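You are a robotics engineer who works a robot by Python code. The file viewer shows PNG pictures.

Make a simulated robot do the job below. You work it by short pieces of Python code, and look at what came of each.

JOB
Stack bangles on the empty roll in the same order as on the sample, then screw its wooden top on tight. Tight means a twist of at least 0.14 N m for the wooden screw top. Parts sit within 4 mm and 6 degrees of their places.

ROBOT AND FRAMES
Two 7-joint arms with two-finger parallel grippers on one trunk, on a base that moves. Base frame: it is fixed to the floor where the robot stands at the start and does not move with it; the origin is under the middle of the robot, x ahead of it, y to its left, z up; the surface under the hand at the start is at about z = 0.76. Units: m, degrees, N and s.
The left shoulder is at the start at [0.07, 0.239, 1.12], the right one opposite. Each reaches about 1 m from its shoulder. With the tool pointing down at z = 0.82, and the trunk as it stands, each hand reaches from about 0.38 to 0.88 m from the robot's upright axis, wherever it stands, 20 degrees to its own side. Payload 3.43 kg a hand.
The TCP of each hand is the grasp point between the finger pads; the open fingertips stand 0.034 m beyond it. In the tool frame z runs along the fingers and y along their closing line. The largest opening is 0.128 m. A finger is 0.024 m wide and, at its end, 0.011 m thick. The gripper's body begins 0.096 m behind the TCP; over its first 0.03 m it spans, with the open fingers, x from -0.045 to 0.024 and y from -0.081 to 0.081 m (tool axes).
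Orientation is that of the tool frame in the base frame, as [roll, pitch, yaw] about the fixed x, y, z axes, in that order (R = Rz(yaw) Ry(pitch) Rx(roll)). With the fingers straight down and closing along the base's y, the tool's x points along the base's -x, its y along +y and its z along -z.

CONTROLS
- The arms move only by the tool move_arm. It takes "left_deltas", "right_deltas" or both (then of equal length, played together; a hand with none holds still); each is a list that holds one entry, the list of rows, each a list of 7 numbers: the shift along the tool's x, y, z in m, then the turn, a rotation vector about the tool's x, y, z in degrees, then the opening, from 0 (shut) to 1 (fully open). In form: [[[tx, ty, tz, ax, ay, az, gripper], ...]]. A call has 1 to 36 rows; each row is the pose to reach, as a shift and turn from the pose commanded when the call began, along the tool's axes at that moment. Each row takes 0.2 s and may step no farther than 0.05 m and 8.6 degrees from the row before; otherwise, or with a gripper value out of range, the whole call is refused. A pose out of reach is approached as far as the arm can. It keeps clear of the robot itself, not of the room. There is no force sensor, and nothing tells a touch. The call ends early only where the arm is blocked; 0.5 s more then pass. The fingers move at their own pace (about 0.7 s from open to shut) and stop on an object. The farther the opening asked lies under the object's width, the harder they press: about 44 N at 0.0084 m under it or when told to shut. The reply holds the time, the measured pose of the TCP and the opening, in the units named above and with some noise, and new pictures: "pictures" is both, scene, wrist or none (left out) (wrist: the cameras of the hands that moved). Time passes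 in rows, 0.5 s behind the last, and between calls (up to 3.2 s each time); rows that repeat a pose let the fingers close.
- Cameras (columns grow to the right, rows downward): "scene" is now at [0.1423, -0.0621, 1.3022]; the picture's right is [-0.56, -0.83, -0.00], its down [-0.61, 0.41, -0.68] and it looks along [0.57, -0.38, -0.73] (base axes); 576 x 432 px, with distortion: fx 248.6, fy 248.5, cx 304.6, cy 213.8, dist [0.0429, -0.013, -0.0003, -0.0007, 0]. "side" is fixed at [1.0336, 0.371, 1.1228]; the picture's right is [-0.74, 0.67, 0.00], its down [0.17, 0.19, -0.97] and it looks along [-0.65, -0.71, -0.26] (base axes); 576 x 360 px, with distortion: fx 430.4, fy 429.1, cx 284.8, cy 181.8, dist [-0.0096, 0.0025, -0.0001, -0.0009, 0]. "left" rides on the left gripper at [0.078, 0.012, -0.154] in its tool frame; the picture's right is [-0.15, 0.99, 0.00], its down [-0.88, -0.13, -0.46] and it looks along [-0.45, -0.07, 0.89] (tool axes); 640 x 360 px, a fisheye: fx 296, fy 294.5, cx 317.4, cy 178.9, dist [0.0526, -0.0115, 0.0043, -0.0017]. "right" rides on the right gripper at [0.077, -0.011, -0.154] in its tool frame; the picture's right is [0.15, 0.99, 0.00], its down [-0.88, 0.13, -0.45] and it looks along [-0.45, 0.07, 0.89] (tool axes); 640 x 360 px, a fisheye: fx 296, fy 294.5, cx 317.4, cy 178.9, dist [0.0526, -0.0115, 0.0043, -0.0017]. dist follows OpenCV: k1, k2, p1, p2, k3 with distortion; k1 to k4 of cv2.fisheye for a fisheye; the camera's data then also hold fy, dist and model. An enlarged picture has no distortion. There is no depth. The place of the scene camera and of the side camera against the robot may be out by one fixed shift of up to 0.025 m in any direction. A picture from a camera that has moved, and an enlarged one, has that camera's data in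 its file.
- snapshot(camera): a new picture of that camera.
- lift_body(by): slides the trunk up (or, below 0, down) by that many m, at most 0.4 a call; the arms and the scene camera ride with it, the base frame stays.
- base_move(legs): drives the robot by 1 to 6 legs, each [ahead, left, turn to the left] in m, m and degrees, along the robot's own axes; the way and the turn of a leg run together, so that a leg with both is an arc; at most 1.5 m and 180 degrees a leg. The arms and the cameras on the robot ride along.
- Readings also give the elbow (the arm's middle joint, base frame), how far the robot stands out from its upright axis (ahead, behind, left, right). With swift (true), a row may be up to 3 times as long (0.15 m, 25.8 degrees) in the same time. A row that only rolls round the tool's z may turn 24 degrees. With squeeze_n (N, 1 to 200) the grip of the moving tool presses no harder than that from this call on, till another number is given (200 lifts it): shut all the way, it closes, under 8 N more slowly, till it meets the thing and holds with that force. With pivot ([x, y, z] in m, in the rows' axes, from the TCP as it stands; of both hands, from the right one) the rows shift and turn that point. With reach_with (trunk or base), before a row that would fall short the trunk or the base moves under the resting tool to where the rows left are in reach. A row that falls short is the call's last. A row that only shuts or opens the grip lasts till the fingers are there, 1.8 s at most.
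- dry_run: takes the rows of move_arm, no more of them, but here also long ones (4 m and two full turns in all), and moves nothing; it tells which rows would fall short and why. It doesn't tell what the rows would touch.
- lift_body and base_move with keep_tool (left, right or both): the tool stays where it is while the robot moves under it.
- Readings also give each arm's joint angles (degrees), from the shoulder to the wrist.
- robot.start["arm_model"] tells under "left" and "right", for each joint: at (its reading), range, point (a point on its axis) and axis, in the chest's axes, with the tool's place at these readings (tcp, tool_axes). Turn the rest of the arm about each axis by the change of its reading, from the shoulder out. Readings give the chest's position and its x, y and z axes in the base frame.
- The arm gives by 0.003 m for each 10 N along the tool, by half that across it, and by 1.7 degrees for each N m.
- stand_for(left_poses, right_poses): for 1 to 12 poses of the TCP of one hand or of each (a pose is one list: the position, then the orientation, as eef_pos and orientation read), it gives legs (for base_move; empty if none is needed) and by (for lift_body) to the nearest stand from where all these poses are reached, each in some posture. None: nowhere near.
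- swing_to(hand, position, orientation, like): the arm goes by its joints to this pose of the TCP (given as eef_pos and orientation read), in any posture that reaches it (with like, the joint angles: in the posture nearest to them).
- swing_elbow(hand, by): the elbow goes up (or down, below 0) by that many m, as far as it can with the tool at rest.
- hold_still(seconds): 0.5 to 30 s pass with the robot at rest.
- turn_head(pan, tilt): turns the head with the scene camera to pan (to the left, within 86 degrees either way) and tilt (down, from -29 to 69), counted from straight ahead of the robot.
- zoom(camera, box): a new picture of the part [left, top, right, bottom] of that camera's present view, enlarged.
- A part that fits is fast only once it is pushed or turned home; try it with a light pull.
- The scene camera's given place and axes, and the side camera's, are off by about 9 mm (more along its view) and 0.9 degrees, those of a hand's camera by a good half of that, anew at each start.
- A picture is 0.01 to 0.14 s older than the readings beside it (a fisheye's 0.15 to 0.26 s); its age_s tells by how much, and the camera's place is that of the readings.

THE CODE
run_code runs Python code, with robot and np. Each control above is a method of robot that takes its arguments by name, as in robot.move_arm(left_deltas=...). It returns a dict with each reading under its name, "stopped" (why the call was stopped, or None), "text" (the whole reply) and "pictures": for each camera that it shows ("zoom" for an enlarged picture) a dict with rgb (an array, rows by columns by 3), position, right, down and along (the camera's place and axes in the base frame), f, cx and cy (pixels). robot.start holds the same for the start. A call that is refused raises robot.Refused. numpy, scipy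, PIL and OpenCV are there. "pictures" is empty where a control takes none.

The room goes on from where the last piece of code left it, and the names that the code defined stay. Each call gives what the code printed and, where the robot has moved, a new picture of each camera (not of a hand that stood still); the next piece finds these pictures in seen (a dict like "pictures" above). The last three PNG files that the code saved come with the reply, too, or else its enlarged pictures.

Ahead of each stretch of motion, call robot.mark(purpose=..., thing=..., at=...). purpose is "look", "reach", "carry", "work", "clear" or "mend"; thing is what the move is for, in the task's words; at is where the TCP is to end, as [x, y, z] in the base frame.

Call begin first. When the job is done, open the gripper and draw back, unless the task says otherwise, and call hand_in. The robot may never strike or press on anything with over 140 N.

Request:
begin()

```text
The code runs in /workdir/runs/start0.
clock: 0.0
left_eef_pos: [0.6113, -0.0942, 1.141]
left_orientation: [179.9, -0.2, -180.0]
left_grip_width: 0.1281
left_joint angles: [103.8, -3.0, -67.4, 64.7, 93.8, -115.3, 71.4]
left_elbow: [0.4783, 0.1845, 1.2336]
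right_eef_pos: [0.4279, -0.5889, 1.0954]
right_orientation: [179.8, 0.0, -180.0]
right_grip_width: 0.128
right_joint angles: [3.9, 113.0, 6.0, 101.6, 114.5, -94.6, 13.0]
right_elbow: [0.0899, -0.6308, 1.2923]
trunk travel left (down, up): [-0.6, 0.34]
robot x, y, heading: [-0.0019, -0.0027, 0.1]
stands out: [0.664, 0.299, 0.301, 0.713]
chest position: [0.0026, -0.0033, 1.1199]
chest axes: [[1.0, 0.0, -0.0035], [0.0, 1.0, 0.0025], [0.0035, -0.0025, 1.0]]
head pan, tilt: [-33.8, 46.8]
at 0 s; pictures: scene, right, left, side
```

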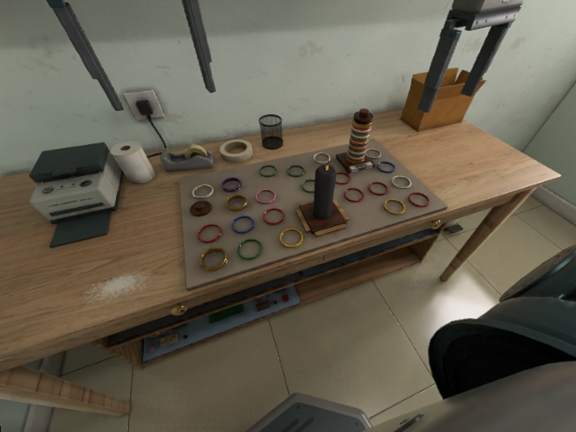

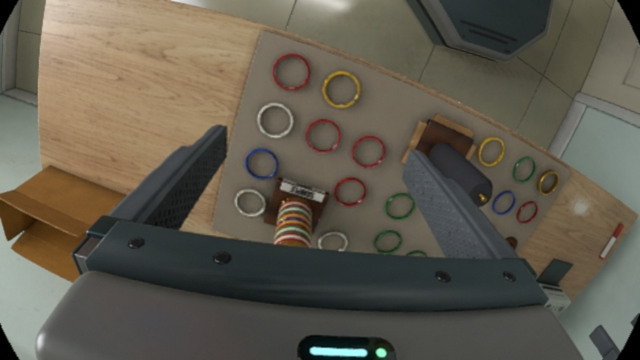

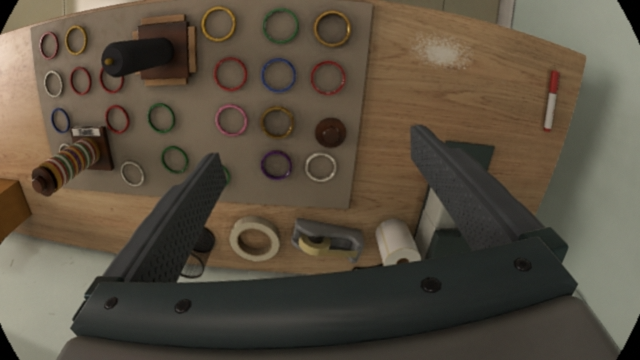

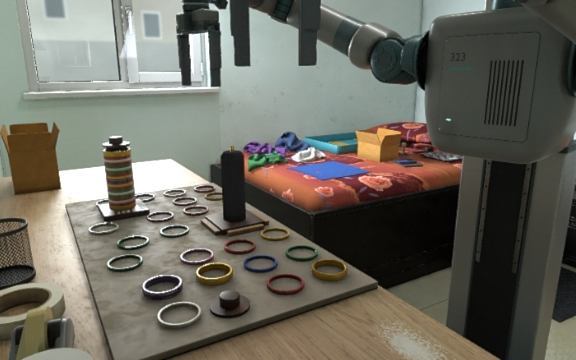

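```python
import json
from PIL import Image
print({k:(v if k not in('pictures','text') else None) for k,v in robot.start.items()})
print(robot.start['pictures']['scene'].keys())
def save(p,name):
    Image.fromarray(p['rgb']).save(name)
z1=robot.zoom(camera='side',box=[75,125,165,225])
print(z1['text'])
zs_sample=z1['pictures']['zoom']; save(zs_sample,'a.png')
z2=robot.zoom(camera='scene',box=[320,100,400,180]); zc_sample=z2['pictures']['zoom']; save(zc_sample,'b.png')
z3=robot.zoom(camera='scene',box=[170,130,450,300]); zc_all=z3['pictures']['zoom']; save(zc_all,'c.png')
for p in (zs_sample,zc_sample,zc_all): print({k:(v if k!='rgb' else v.shape) for k,v in p.items()})
```

```text
{'stopped': None, 'text': None, 'clock': 0.0, 'left_eef_pos': [0.6113, -0.0942, 1.141], 'left_orientation': [179.9, -0.2, -180.0], 'left_grip_width': 0.1281, 'left_joint angles': [103.8, -3.0, -67.4, 64.7, 93.8, -115.3, 71.4], 'left_elbow': [0.4783, 0.1845, 1.2336], 'right_eef_pos': [0.4279, -0.5889, 1.0954], 'right_orientation': [179.8, 0.0, -180.0], 'right_grip_width': 0.128, 'right_joint angles': [3.9, 113.0, 6.0, 101.6, 114.5, -94.6, 13.0], 'right_elbow': [0.0899, -0.6308, 1.2923], 'trunk travel left (down, up)': [-0.6, 0.34], 'robot x, y, heading': [-0.0019, -0.0027, 0.1], 'stands out': [0.664, 0.299, 0.301, 0.713], 'chest position': [0.0026, -0.0033, 1.1199], 'chest axes': [[1.0, 0.0, -0.0035], [0.0, 1.0, 0.0025], [0.0035, -0.0025, 1.0]], 'head pan, tilt': [-33.8, 46.8], 'pictures': None, 'arm_model': {'left': {'at': [103.84, -3.03, -67.42, 64.73, 93.81, -115.26, 71.44], 'range': [[-66.0, 170.0], [-23.0, 147.0], [-147.0, 147.0], [2.0, 144.0], [-164.0, 164.0], [-115.0, 115.0], [-172.0, 172.0]], 'point': [[0.0661, 0.1661, 0.0002], [0.0661, 0.2422, 0.0], [0.1906, 0.2355, 0.0311], [0.4766,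 0.1898, 0.1157], [0.538, 0.109, 0.1643], [0.6035, -0.0868, 0.2631], [0.6039, -0.087, 0.2081]], 'axis': [[0.0, -1.0, 0.0025], [-0.2426, 0.0024, 0.9701], [-0.9688, 0.0522, -0.2424], [0.2044, -0.3857, -0.8997], [-0.2865, 0.8553, -0.4317], [-0.9475, -0.3196, -0.0044], [-0.0059, 0.0038, 1.0]], 'slides': [False, False, False, False, False, False, False], 'tcp': [0.6049, -0.0877, 0.0271], 'tool_axes': [[-1.0, -0.0014, -0.0059], [-0.0014, 1.0, -0.0038], [0.0059, -0.0038, -1.0]]}, 'right': {'at': [3.89, 112.99, 6.03, 101.58, 114.47, -94.6, 13.05], 'range': [[-66.0, 170.0], [-23.0, 147.0], [-147.0, 147.0], [2.0, 144.0], [-164.0, 164.0], [-115.0, 115.0], [-172.0, 172.0]], 'point': [[0.0661, -0.1605, 0.001], [0.0661, -0.2366, 0.0012], [0.0625, -0.3548, 0.0515], [0.0863, -0.6292, 0.1745], [0.1964, -0.6341, 0.1973], [0.4186, -0.5826, 0.2168], [0.4189, -0.5828, 0.1618]], 'axis': [[0.0, -1.0, 0.0025], [-0.9975, -0.0002, -0.0713], [-0.0279, -0.9196, 0.3919], [-0.1701, 0.3907, 0.9047], [0.9706, 0.2252, 0.0852], [0.2256, -0.9742, 0.0052], [0.0061, -0.004, -1.0]], 'slides': [False, False, False, False, False, False, False], 'tcp': [0.42, -0.5835, -0.0192], 'tool_axes': [[-1.0, 0.0001, -0.0061], [0.0002, 1.0, -0.004], [0.0061, -0.004, -1.0]]}}}
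dict_keys(['position', 'right', 'down', 'along', 'f', 'cx', 'cy', 'fy', 'dist', 'model', 'age_s', 'rgb'])
3.57 times; it has an f, cx and cy of its own
{'position': array([1.0336, 0.371 , 1.1228]), 'right': array([-0.7381,  0.6747,  0.    ]), 'down': array([ 0.1723,  0.1885, -0.9669]), 'along': array([-0.6523, -0.7137, -0.2553]), 'f': 1535.4, 'cx': 876.1, 'cy': 203.4, 'age_s': 0.096, 'rgb': (358, 576, 3)}
{'position': array([ 0.1423, -0.0621,  1.3022]), 'right': array([-5.564e-01, -8.309e-01, -1.000e-04]), 'down': array([-0.6079,  0.4072, -0.6816]), 'along': array([ 0.5664, -0.3792, -0.7317]), 'f': 1365.0, 'cx': -14.3, 'cy': 619.5, 'age_s': 0.035, 'rgb': (435, 576, 3)}
{'position': array([ 0.1423, -0.0621,  1.3022]), 'right': array([-5.564e-01, -8.309e-01, -1.000e-04]), 'down': array([-0.6079,  0.4072, -0.6816]), 'along': array([ 0.5664, -0.3792, -0.7317]), 'f': 517.5, 'cx': 276.7, 'cy': 215.0, 'age_s': 0.035, 'rgb': (435, 576, 3)}
at 0 s; pictures: a.png, b.png, c.png
```

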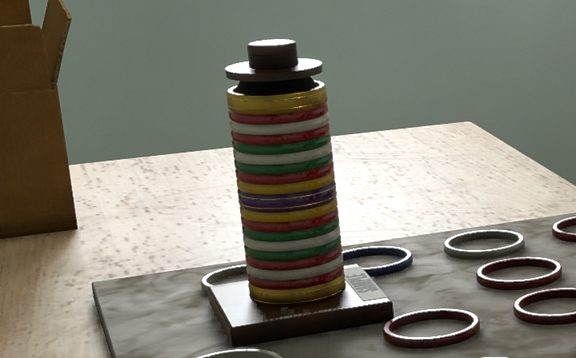

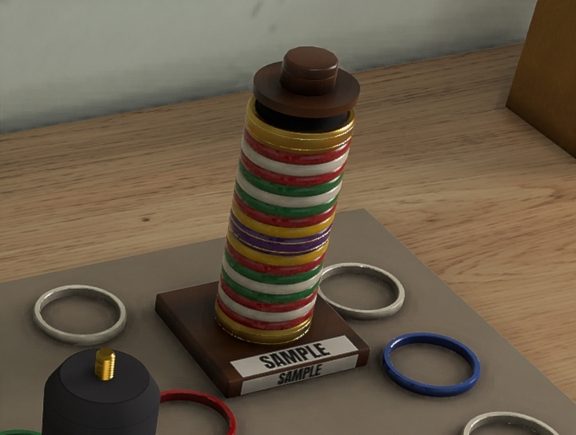

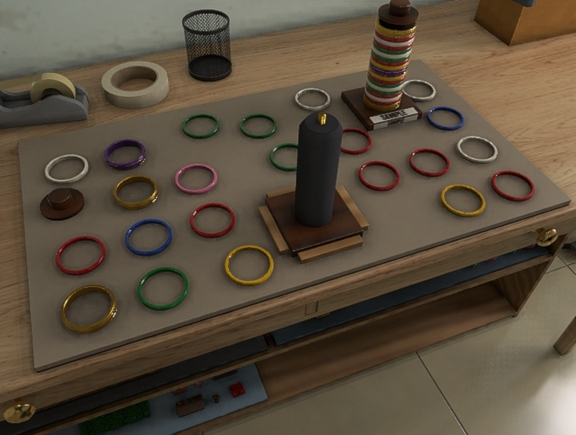

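```python
def up(p,name,k=2):
    im=Image.fromarray(p['rgb']); im.resize((im.width*k,im.height*k),Image.LANCZOS).save(name)
z=robot.zoom(camera='side',box=[95,165,140,215]); print(z['text']); up(z['pictures']['zoom'],'a.png')
z=robot.zoom(camera='side',box=[95,135,140,185]); up(z['pictures']['zoom'],'b.png')
z=robot.zoom(camera='scene',box=[335,108,385,170]); up(z['pictures']['zoom'],'c.png')
```

```text
7.14 times; it has an f, cx and cy of its own
at 0 s; pictures: a.png, b.png, c.png
```

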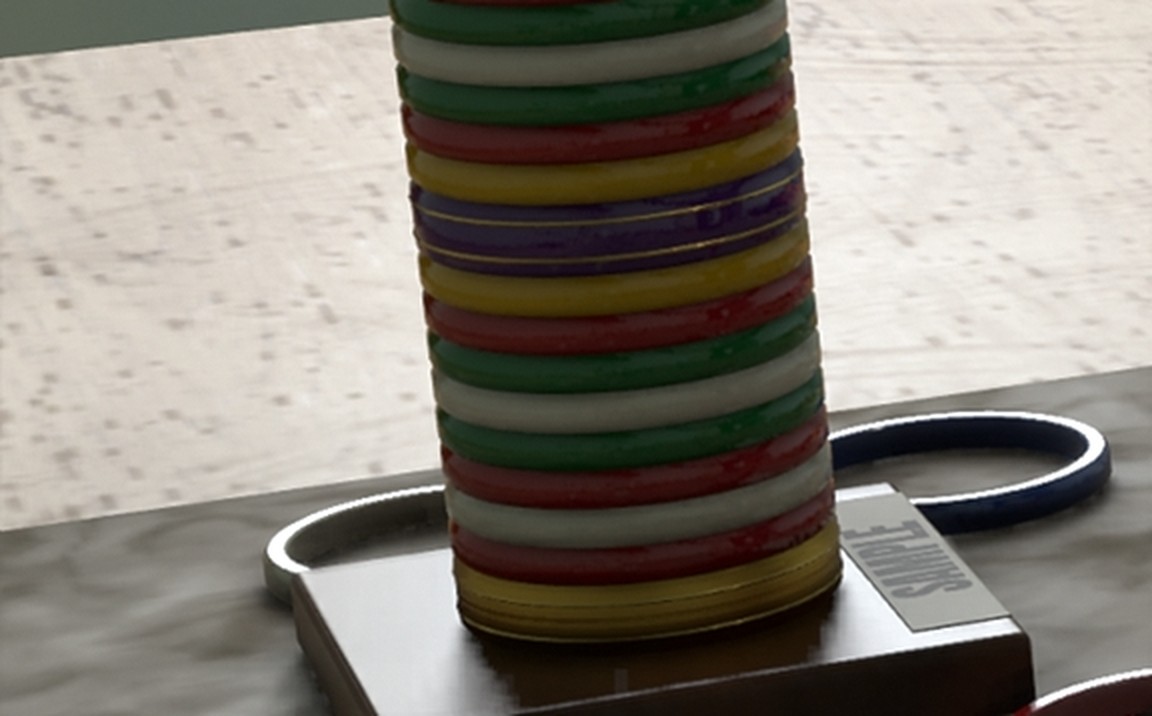

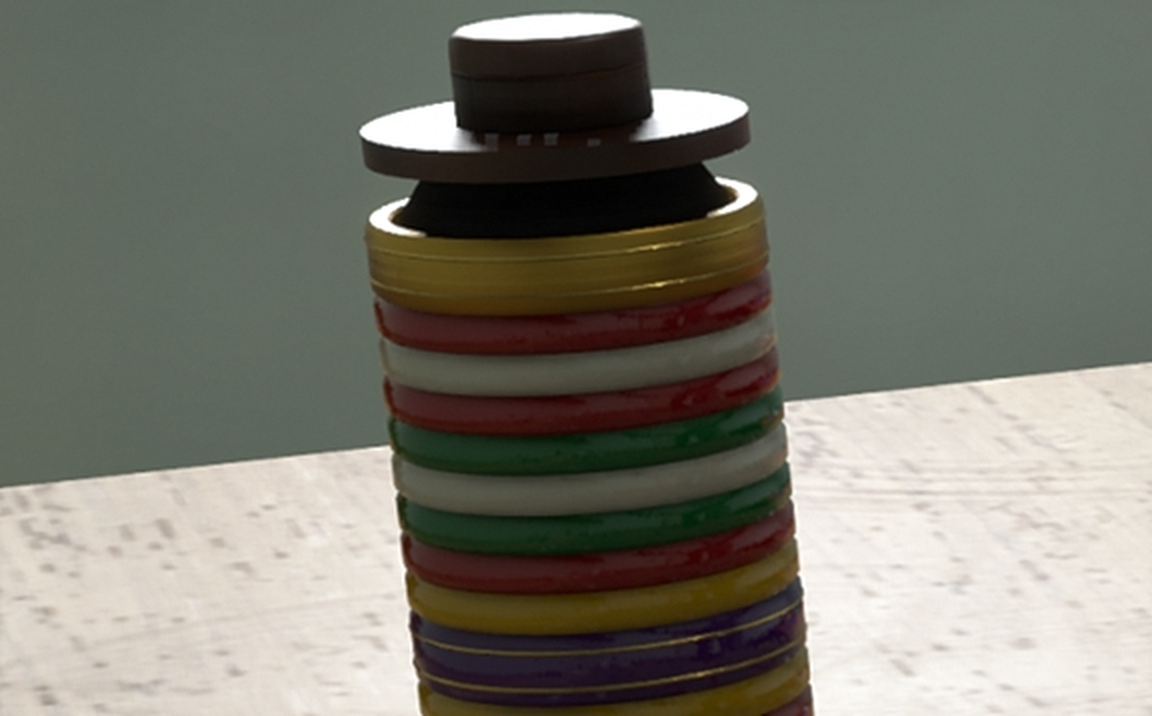

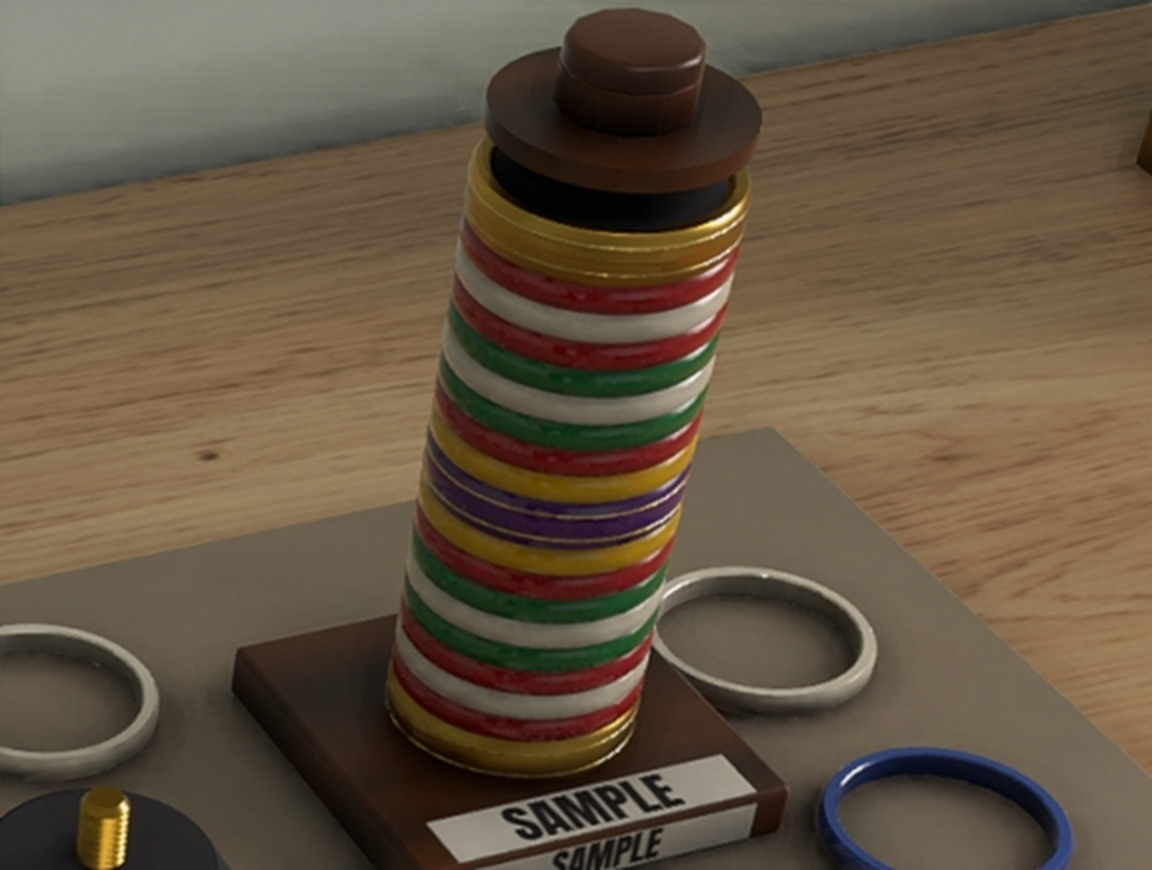

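```python
import cv2
from scipy.spatial.transform import Rotation as Rot
from scipy.optimize import least_squares
def camR(p): 
    R=np.array([p['right'],p['down'],p['along']],float).T
    u,s,vt=np.linalg.svd(R); return u@vt
def Kof(p): return np.array([[p['f'],0,p['cx']],[0,p.get('fy',p['f']),p['cy']],[0,0,1.]])
def norm_rays(p,uv):
    uv=np.asarray(uv,float).reshape(-1,1,2)
    d=p.get('dist')
    if d is None: n=(uv[:,0]-[p['cx'],p['cy']])/[p['f'],p.get('fy',p['f'])]
    elif 'fish' in str(p.get('model')): n=cv2.fisheye.undistortPoints(uv,Kof(p),np.array(d,float))[:,0]
    else: n=cv2.undistortPoints(uv,Kof(p),np.array(d,float))[:,0]
    r=np.c_[n,np.ones(len(n))]; return r/np.linalg.norm(r,axis=1,keepdims=True)
def rays(p,uv): return norm_rays(p,uv)@camR(p).T
def onplane(p,uv,z):
    r=rays(p,uv); o=np.array(p['position'],float); return o+r*((z-o[2])/r[:,2])[:,None]
def projc(p,Xc):
    Xc=np.asarray(Xc,float).reshape(-1,3); d=p.get('dist')
    if d is None: return Xc[:,:2]/Xc[:,2:]*[p['f'],p.get('fy',p['f'])]+[p['cx'],p['cy']]
    if 'fish' in str(p.get('model')):
        r=np.hypot(Xc[:,0],Xc[:,1]); th=np.arctan2(r,Xc[:,2]); k=d
        td=th*(1+k[0]*th**2+k[1]*th**4+k[2]*th**6+k[3]*th**8)
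        return Xc[:,:2]/np.maximum(r,1e-12)[:,None]*td[:,None]*[p['f'],p['fy']]+[p['cx'],p['cy']]
    return cv2.projectPoints(Xc.reshape(-1,1,3),np.zeros(3),np.zeros(3),Kof(p),np.array(d,float))[0][:,0]
def proj(p,X):
    X=np.asarray(X,float).reshape(-1,3); return projc(p,(X-np.array(p['position']))@camR(p))
S=robot.start['pictures']
for k,p in S.items(): print(k,{a:(b if a!='rgb' else b.shape) for a,b in p.items()})
z=robot.zoom(camera='side',box=[190,135,280,240]); up(z['pictures']['zoom'],'a.png')
z=robot.zoom(camera='scene',box=[285,155,360,245]); up(z['pictures']['zoom'],'b.png')
z=robot.zoom(camera='side',box=[150,255,260,335]); up(z['pictures']['zoom'],'c.png')
```

```text
scene {'position': array([ 0.1423, -0.0621,  1.3022]), 'right': array([-5.564e-01, -8.309e-01, -1.000e-04]), 'down': array([-0.6079,  0.4072, -0.6816]), 'along': array([ 0.5664, -0.3792, -0.7317]), 'f': 248.6, 'cx': 304.6, 'cy': 213.8, 'fy': 248.5, 'dist': array([ 0.0429, -0.013 , -0.0003, -0.0007,  0.    ]), 'model': 'radial', 'age_s': 0.035, 'rgb': (432, 576, 3)}
right {'position': array([ 0.3502, -0.6006,  1.2471]), 'right': array([-0.1459,  0.9893,  0.0026]), 'down': array([0.8813, 0.1287, 0.4545]), 'along': array([ 0.4494,  0.0687, -0.8907]), 'f': 296.0, 'cx': 317.4, 'cy': 178.9, 'fy': 294.5, 'dist': array([ 0.0526, -0.0115,  0.0043, -0.0017]), 'model': 'fisheye', 'age_s': 0.185, 'rgb': (360, 640, 3)}
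left {'position': array([ 0.5346, -0.0834,  1.2957]), 'right': array([0.1459, 0.9893, 0.0018]), 'down': array([ 0.8814, -0.1307,  0.454 ]), 'along': array([ 0.4494, -0.0646, -0.891 ]), 'f': 296.0, 'cx': 317.4, 'cy': 178.9, 'fy': 294.5, 'dist': array([ 0.0526, -0.0115,  0.0043, -0.0017]), 'model': 'fisheye', 'age_s': 0.172, 'rgb': (360, 640, 3)}
side {'position': array([1.0336, 0.371 , 1.1228]), 'right': array([-0.7381,  0.6747,  0.    ]), 'down': array([ 0.1723,  0.1885, -0.9669]), 'along': array([-0.6523, -0.7137, -0.2553]), 'f': 430.4, 'cx': 284.8, 'cy': 181.8, 'fy': 429.1, 'dist': array([-0.0096,  0.0025, -0.0001, -0.0009,  0.    ]), 'model': 'radial', 'age_s': 0.096, 'rgb': (360, 576, 3)}
at 0 s; pictures: a.png, b.png, c.png
```

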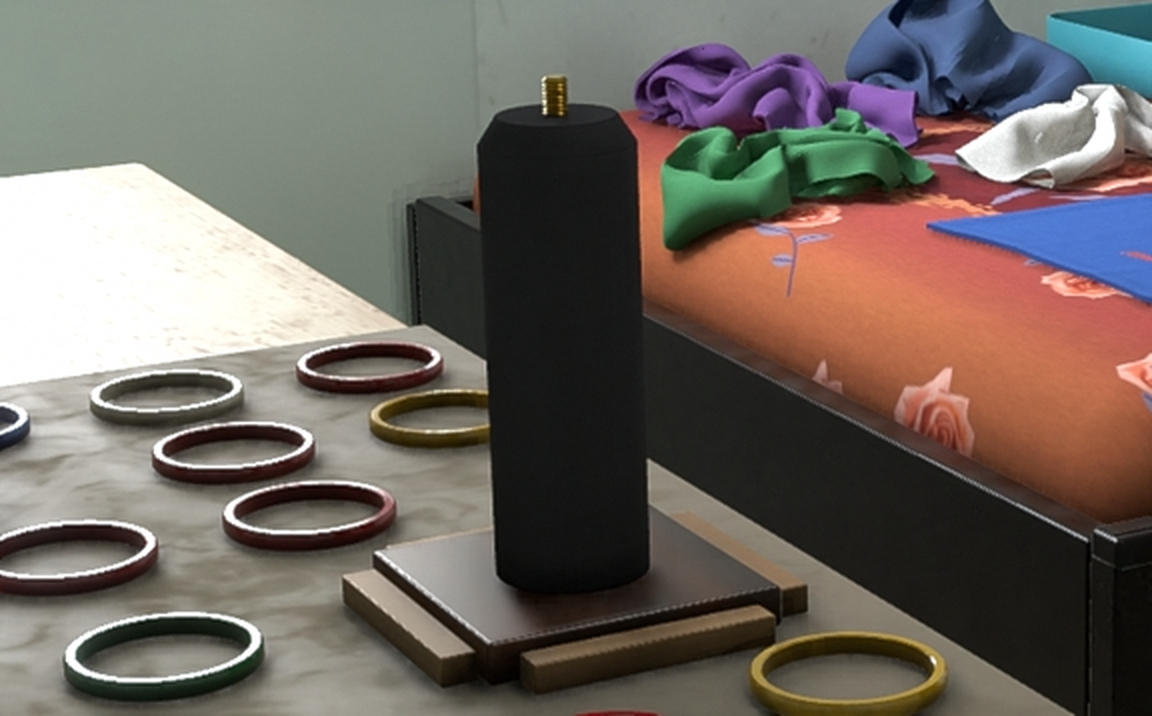

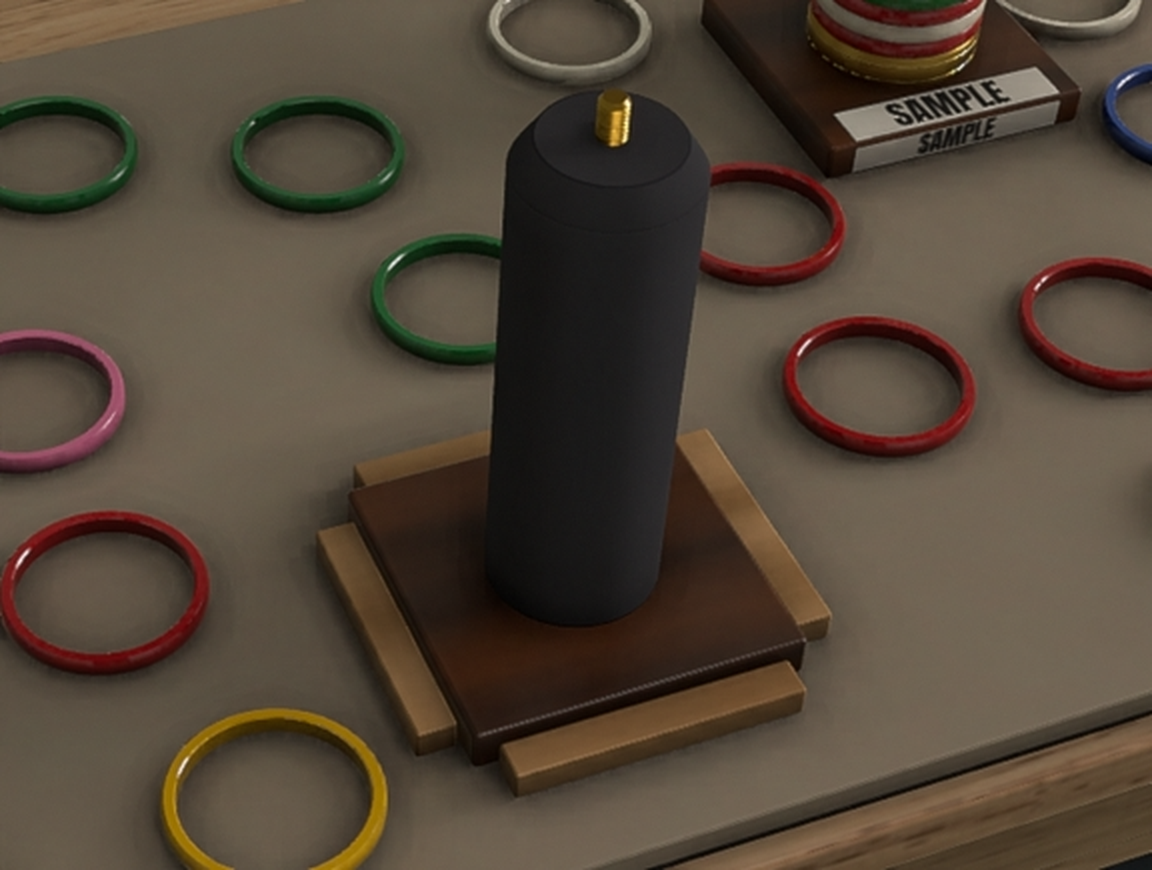

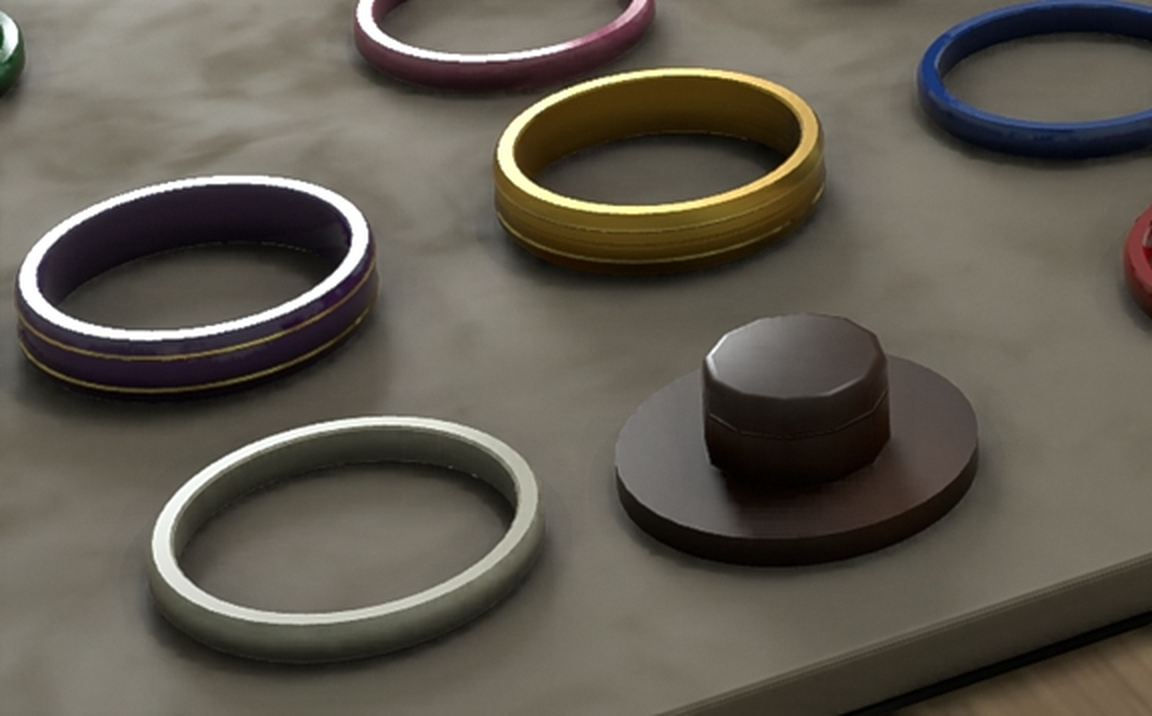

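```python
px={'W1':(66,168),'W2':(312,99),'W3':(419,90),'W4':(477,149),'G1':(200,126),'G2':(258,126),'G3':(289,157),'G4':(162,288),
'R1':(80,255),'R2':(212,220),'R3':(354,141),'R4':(379,175),'R5':(429,162),'R6':(513,185),'Y1':(249,265),'Y2':(463,199),
'Au1':(88,308),'Au2':(136,191),'P':(125,154),'B1':(148,237),'B2':(446,118),'K':(196,178),'TOP':(62,204)}
P0={k:onplane(zc_all,[v],0.77)[0] for k,v in px.items()}
for k,v in P0.items(): print(k,v.round(3))
from PIL import ImageDraw
def circ(c,r,n=72):
    a=np.linspace(0,2*np.pi,n+1); return np.c_[c[0]+r*np.cos(a),c[1]+r*np.sin(a),np.full(n+1,c[2])]
def overlay(p,curves,name,k=2,texts=None,crop=None):
    im=Image.fromarray(p['rgb']); im=im.resize((im.width*k,im.height*k),Image.LANCZOS); d=ImageDraw.Draw(im)
    for c in curves:
        uv=(proj(p,c)+0.5)*k-0.5
        if len(uv)==1: d.ellipse([uv[0,0]-2,uv[0,1]-2,uv[0,0]+2,uv[0,1]+2],outline=(0,255,255))
        else: d.line([tuple(x) for x in uv],fill=(0,255,255),width=1)
    for t,X in (texts or {}).items():
        uv=(proj(p,X)[0]+0.5)*k; d.text(tuple(uv),t,fill=(255,255,255))
    if crop: im=im.crop([int(c*k) for c in crop])
    im.save(name)
for n,c in zip('abc',['left','right','side']):
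    overlay(S[c],[circ(v,0.03) for v in P0.values()],n+'.png',texts=P0)
```

```text
W1 [ 0.816 -0.124  0.77 ]
W2 [ 0.753 -0.547  0.77 ]
W3 [ 0.668 -0.725  0.77 ]
W4 [ 0.496 -0.683  0.77 ]
G1 [ 0.795 -0.345  0.77 ]
G2 [ 0.741 -0.425  0.77 ]
G3 [ 0.647 -0.423  0.77 ]
G4 [ 0.531 -0.151  0.77 ]
R1 [ 0.638 -0.084  0.77 ]
R2 [ 0.597 -0.258  0.77 ]
R3 [ 0.621 -0.533  0.77 ]
R4 [ 0.537 -0.513  0.77 ]
R5 [ 0.516 -0.597  0.77 ]
R6 [ 0.41  -0.663  0.77 ]
Y1 [ 0.501 -0.259  0.77 ]
Y2 [ 0.431 -0.58   0.77 ]
Au1 [ 0.554 -0.064  0.77 ]
Au2 [ 0.709 -0.193  0.77 ]
P [ 0.797 -0.212  0.77 ]
B1 [ 0.617 -0.171  0.77 ]
B2 [ 0.581 -0.703  0.77 ]
K [ 0.685 -0.279  0.77 ]
TOP [ 0.744 -0.094  0.77 ]
at 0 s; pictures: a.png, b.png, c.png
```

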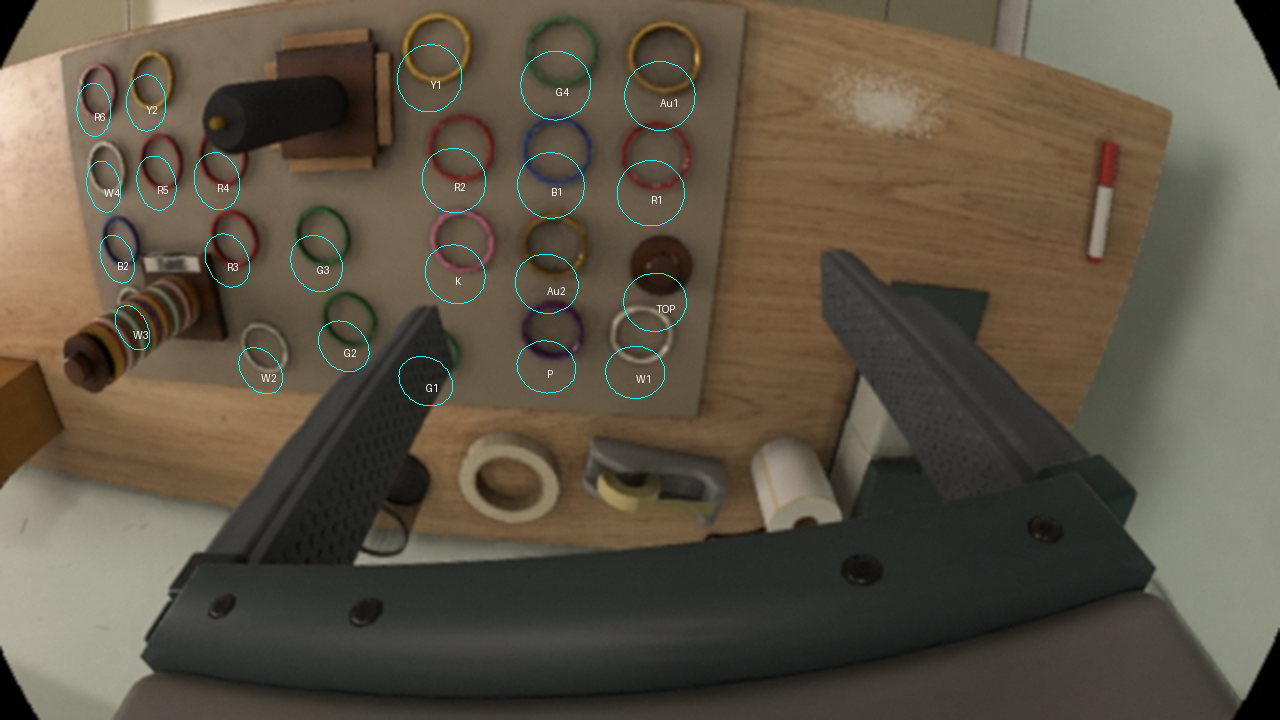

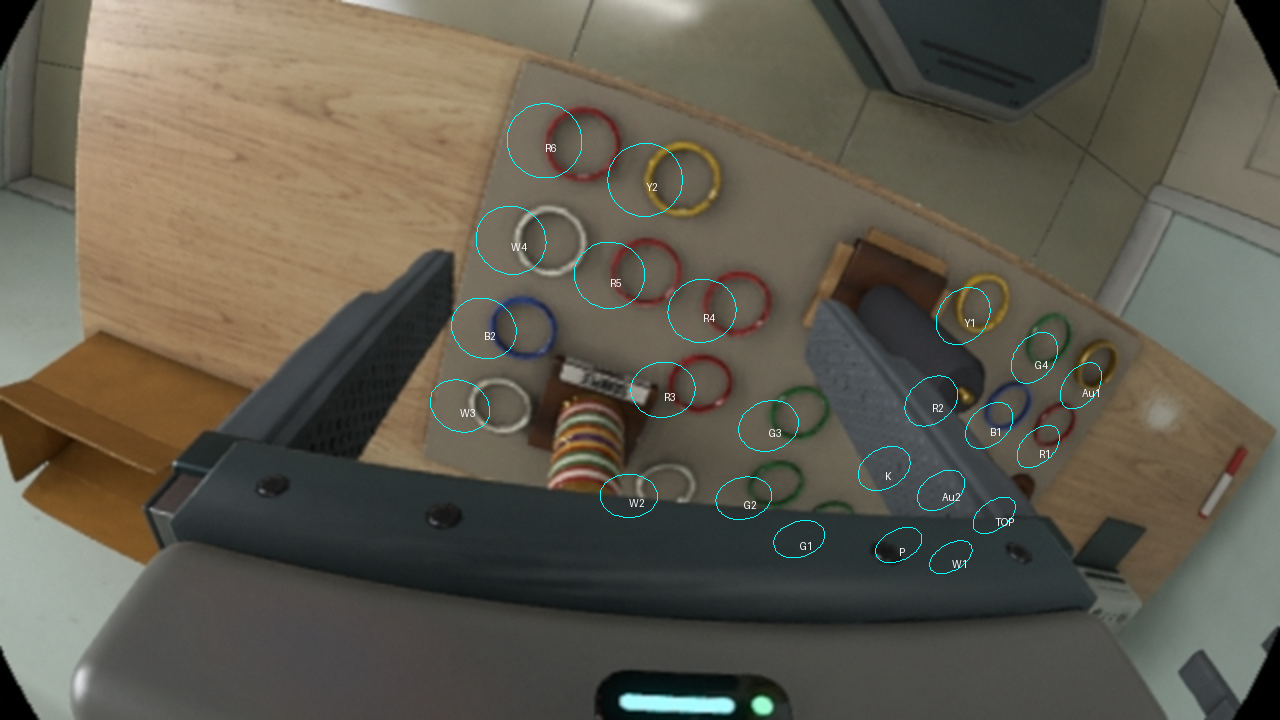

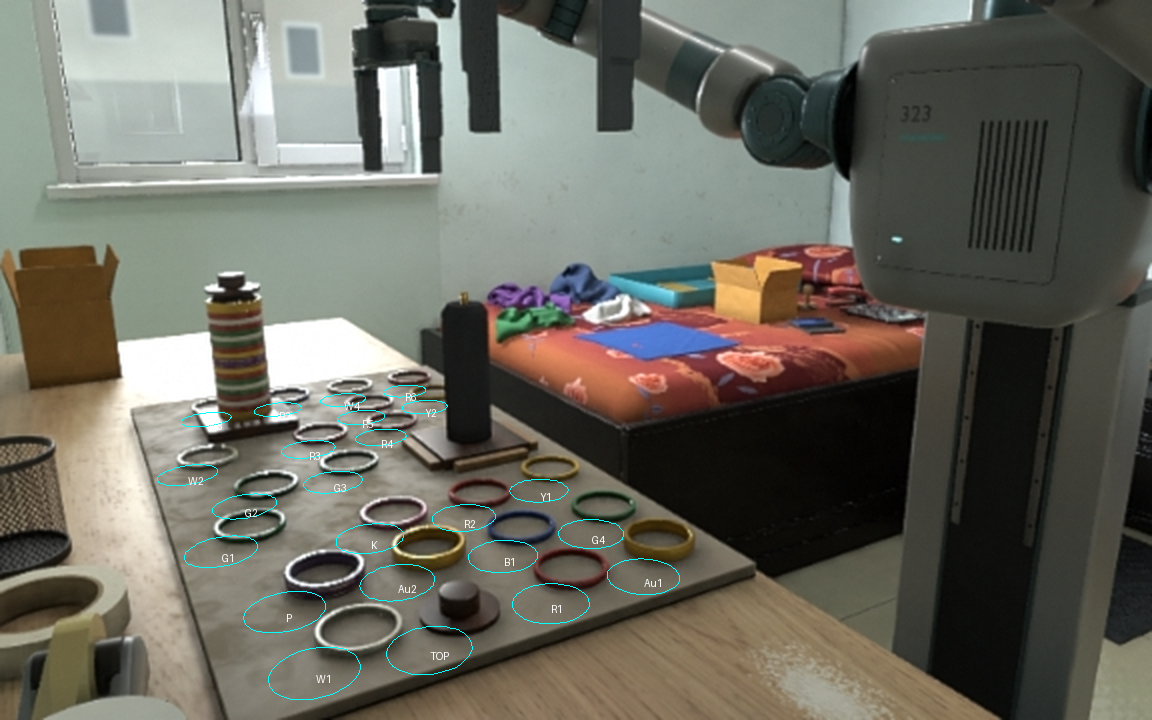

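```python
obs0={'left':{'R6':(97,90),'Y2':(152,80),'W4':(106,168),'R5':(161,161),'R3':(234,238),'G3':(323,235),'G2':(349,319),'W2':(264,347),'Y1':(437,47),'G4':(562,51),'Au1':(664,57),'R2':(462,147),'B1':(558,150),'R1':(657,156),'K':(463,240),'Au2':(555,244),'P':(553,329),'W1':(641,334),'B2':(120,241)},
'right':{'R6':(583,143),'Y2':(683,179),'W4':(550,240),'R5':(647,271),'R4':(738,303),'B2':(524,327),'R3':(701,383),'W3':(500,406),'G3':(800,412),'G2':(776,483),'Y1':(983,303),'G4':(1047,339),'Au1':(1097,364),'B1':(1007,403),'R1':(1054,424)},
'side':{'W1':(358,628),'P':(324,572),'Au2':(429,546),'R1':(570,567),'Au1':(659,539),'G4':(604,505),'B1':(521,526),'K':(393,511),'R2':(479,491),'Y1':(550,467),'G1':(250,523),'G2':(266,483),'G3':(349,461),'W2':(207,455),'R3':(320,432),'R4':(391,419),'R5':(367,402),'W4':(349,385),'R6':(408,377)}}
names=[k for k in px if k!='TOP']
def adj(p,d):
    q=dict(p); R=Rot.from_rotvec(d[3:6]).as_matrix()@camR(p); q['position']=np.array(p['position'])+d[:3]
    q['right'],q['down'],q['along']=R.T; return q
cams=['scene','side','left','right']
def res(x):
    z=x[0]; XY=x[1:1+2*len(names)].reshape(-1,2); D=x[1+2*len(names):].reshape(4,6); r=[]
    P={k:np.r_[XY[i],z] for i,k in enumerate(names)}
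    q=adj(zc_all,D[0]); r+=list(((proj(q,[P[k] for k in names])-[px[k] for k in names])/1.0).ravel())
    for i,c in enumerate(cams[1:],1):
        q=adj(S[c],D[i]); o=obs0[c]; r+=list((((proj(q,[P[k] for k in o])+.5)*2-.5-np.array(list(o.values())))/1.2).ravel())
    for i in range(4):
        r+=list(D[i,:3]/(0.012 if i<2 else 0.003))+list(D[i,3:]/np.radians(0.6 if i<2 else 0.3))
    return np.array(r)
x0=np.r_[0.78,np.array([P0[k][:2] for k in names]).ravel(),np.zeros(24)]
s=least_squares(res,x0,loss='soft_l1'); x=s.x
print('z',x[0],'rms',np.sqrt(np.mean(s.fun**2)))
D=x[1+2*len(names):].reshape(4,6); 
for c,d in zip(cams,D): print(c,(d[:3]*1000).round(1),np.degrees(d[3:]).round(2))
P1={k:np.r_[x[1+2*i:3+2*i],x[0]] for i,k in enumerate(names)}
for k,v in P1.items(): print(k,v.round(4))
Dc=dict(zip(cams,D))
cov=np.linalg.inv(s.jac.T@s.jac); print(np.sqrt(np.diag(cov))[:5])
```

```text
z 0.7819511610849478 rms 0.6733252578238205
scene [  1.1   9.7 -19.3] [-0.61  0.25  0.96]
side [-13.2   6.  -16. ] [ 0.07 -0.03 -0.19]
left [ 2.6 -1.2 -1.6] [ 0.56 -0.23  0.34]
right [-1.7  0.3  5.3] [ 0.86 -0.01 -0.28]
W1 [ 0.7735 -0.1053  0.782 ]
W2 [ 0.7261 -0.507   0.782 ]
W3 [ 0.653  -0.6778  0.782 ]
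W4 [ 0.4871 -0.6429  0.782 ]
G1 [ 0.7607 -0.3139  0.782 ]
G2 [ 0.7123 -0.3918  0.782 ]
G3 [ 0.6237 -0.3911  0.782 ]
G4 [ 0.5076 -0.1349  0.782 ]
R1 [ 0.6081 -0.07    0.782 ]
R2 [ 0.5725 -0.2349  0.782 ]
R3 [ 0.6036 -0.4949  0.782 ]
R4 [ 0.5214 -0.4778  0.782 ]
R5 [ 0.5043 -0.5598  0.782 ]
R6 [ 0.4046 -0.6251  0.782 ]
Y1 [ 0.4827 -0.2377  0.782 ]
Y2 [ 0.4224 -0.5432  0.782 ]
Au1 [ 0.5254 -0.0526  0.782 ]
Au2 [ 0.6728 -0.1706  0.782 ]
P [ 0.7558 -0.1885  0.782 ]
B1 [ 0.59   -0.1526  0.782 ]
B2 [ 0.5689 -0.6593  0.782 ]
K [ 0.6555 -0.2532  0.782 ]
[0.0065226  0.00516808 0.0039509  0.00464946 0.00411625]
at 0 s; pictures: none, as the robot has not moved
```

```python
from scipy.ndimage import map_coordinates, gaussian_filter
def zoom_at(cam,pfull,X,rad,d=None):
    q=adj(pfull,d) if d is not None else pfull
    pts=np.array(X)+rad*np.array([[1,0,0],[-1,0,0],[0,1,0],[0,-1,0],[.7,.7,0],[-.7,.7,0],[.7,-.7,0],[-.7,-.7,0],[0,0,.3],[0,0,-.3]])
    uv=proj(q,pts); H,W=pfull['rgb'].shape[:2]
    b=[max(0,uv[:,0].min()),max(0,uv[:,1].min()),min(W,uv[:,0].max()),min(H,uv[:,1].max())]
    return robot.zoom(camera=cam,box=[int(b[0]),int(b[1]),int(np.ceil(b[2])),int(np.ceil(b[3]))])['pictures']['zoom']
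zl=zoom_at('left',S['left'],P1['B1'],0.13,Dc['left']); print({k:(v if k!='rgb' else v.shape) for k,v in zl.items()})
overlay(adj(zl,Dc['left']),[circ(v,0.03) for v in P1.values()],'a.png')
zl2=zoom_at('left',S['left'],[0.51,-0.36,0.83],0.12,Dc['left']); print({k:(v if k!='rgb' else v.shape) for k,v in zl2.items()})
overlay(adj(zl2,Dc['left']),[circ(v,0.03) for v in P1.values()],'b.png')
zr=zoom_at('right',S['right'],P1['R5'],0.13,Dc['right']); print({k:(v if k!='rgb' else v.shape) for k,v in zr.items()})
overlay(adj(zr,Dc['right']),[circ(v,0.03) for v in P1.values()],'c.png')
```

```text
{'position': array([ 0.5346, -0.0834,  1.2957]), 'right': array([0.1459, 0.9893, 0.0018]), 'down': array([ 0.8814, -0.1307,  0.454 ]), 'along': array([ 0.4494, -0.0646, -0.891 ]), 'f': 1072.2, 'cx': 477.9, 'cy': 764.4, 'age_s': 0.172, 'rgb': (640, 640, 3)}
{'position': array([ 0.5346, -0.0834,  1.2957]), 'right': array([0.1459, 0.9893, 0.0018]), 'down': array([ 0.8814, -0.1307,  0.454 ]), 'along': array([ 0.4494, -0.0646, -0.891 ]), 'f': 935.7, 'cx': 988.9, 'cy': 805.8, 'age_s': 0.172, 'rgb': (640, 640, 3)}
{'position': array([ 0.3502, -0.6006,  1.2471]), 'right': array([-0.1459,  0.9893,  0.0026]), 'down': array([0.8813, 0.1287, 0.4545]), 'along': array([ 0.4494,  0.0687, -0.8907]), 'f': 1161.8, 'cx': 299.8, 'cy': 531.6, 'age_s': 0.185, 'rgb': (640, 640, 3)}
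at 0 s; pictures: a.png, b.png, c.png
```

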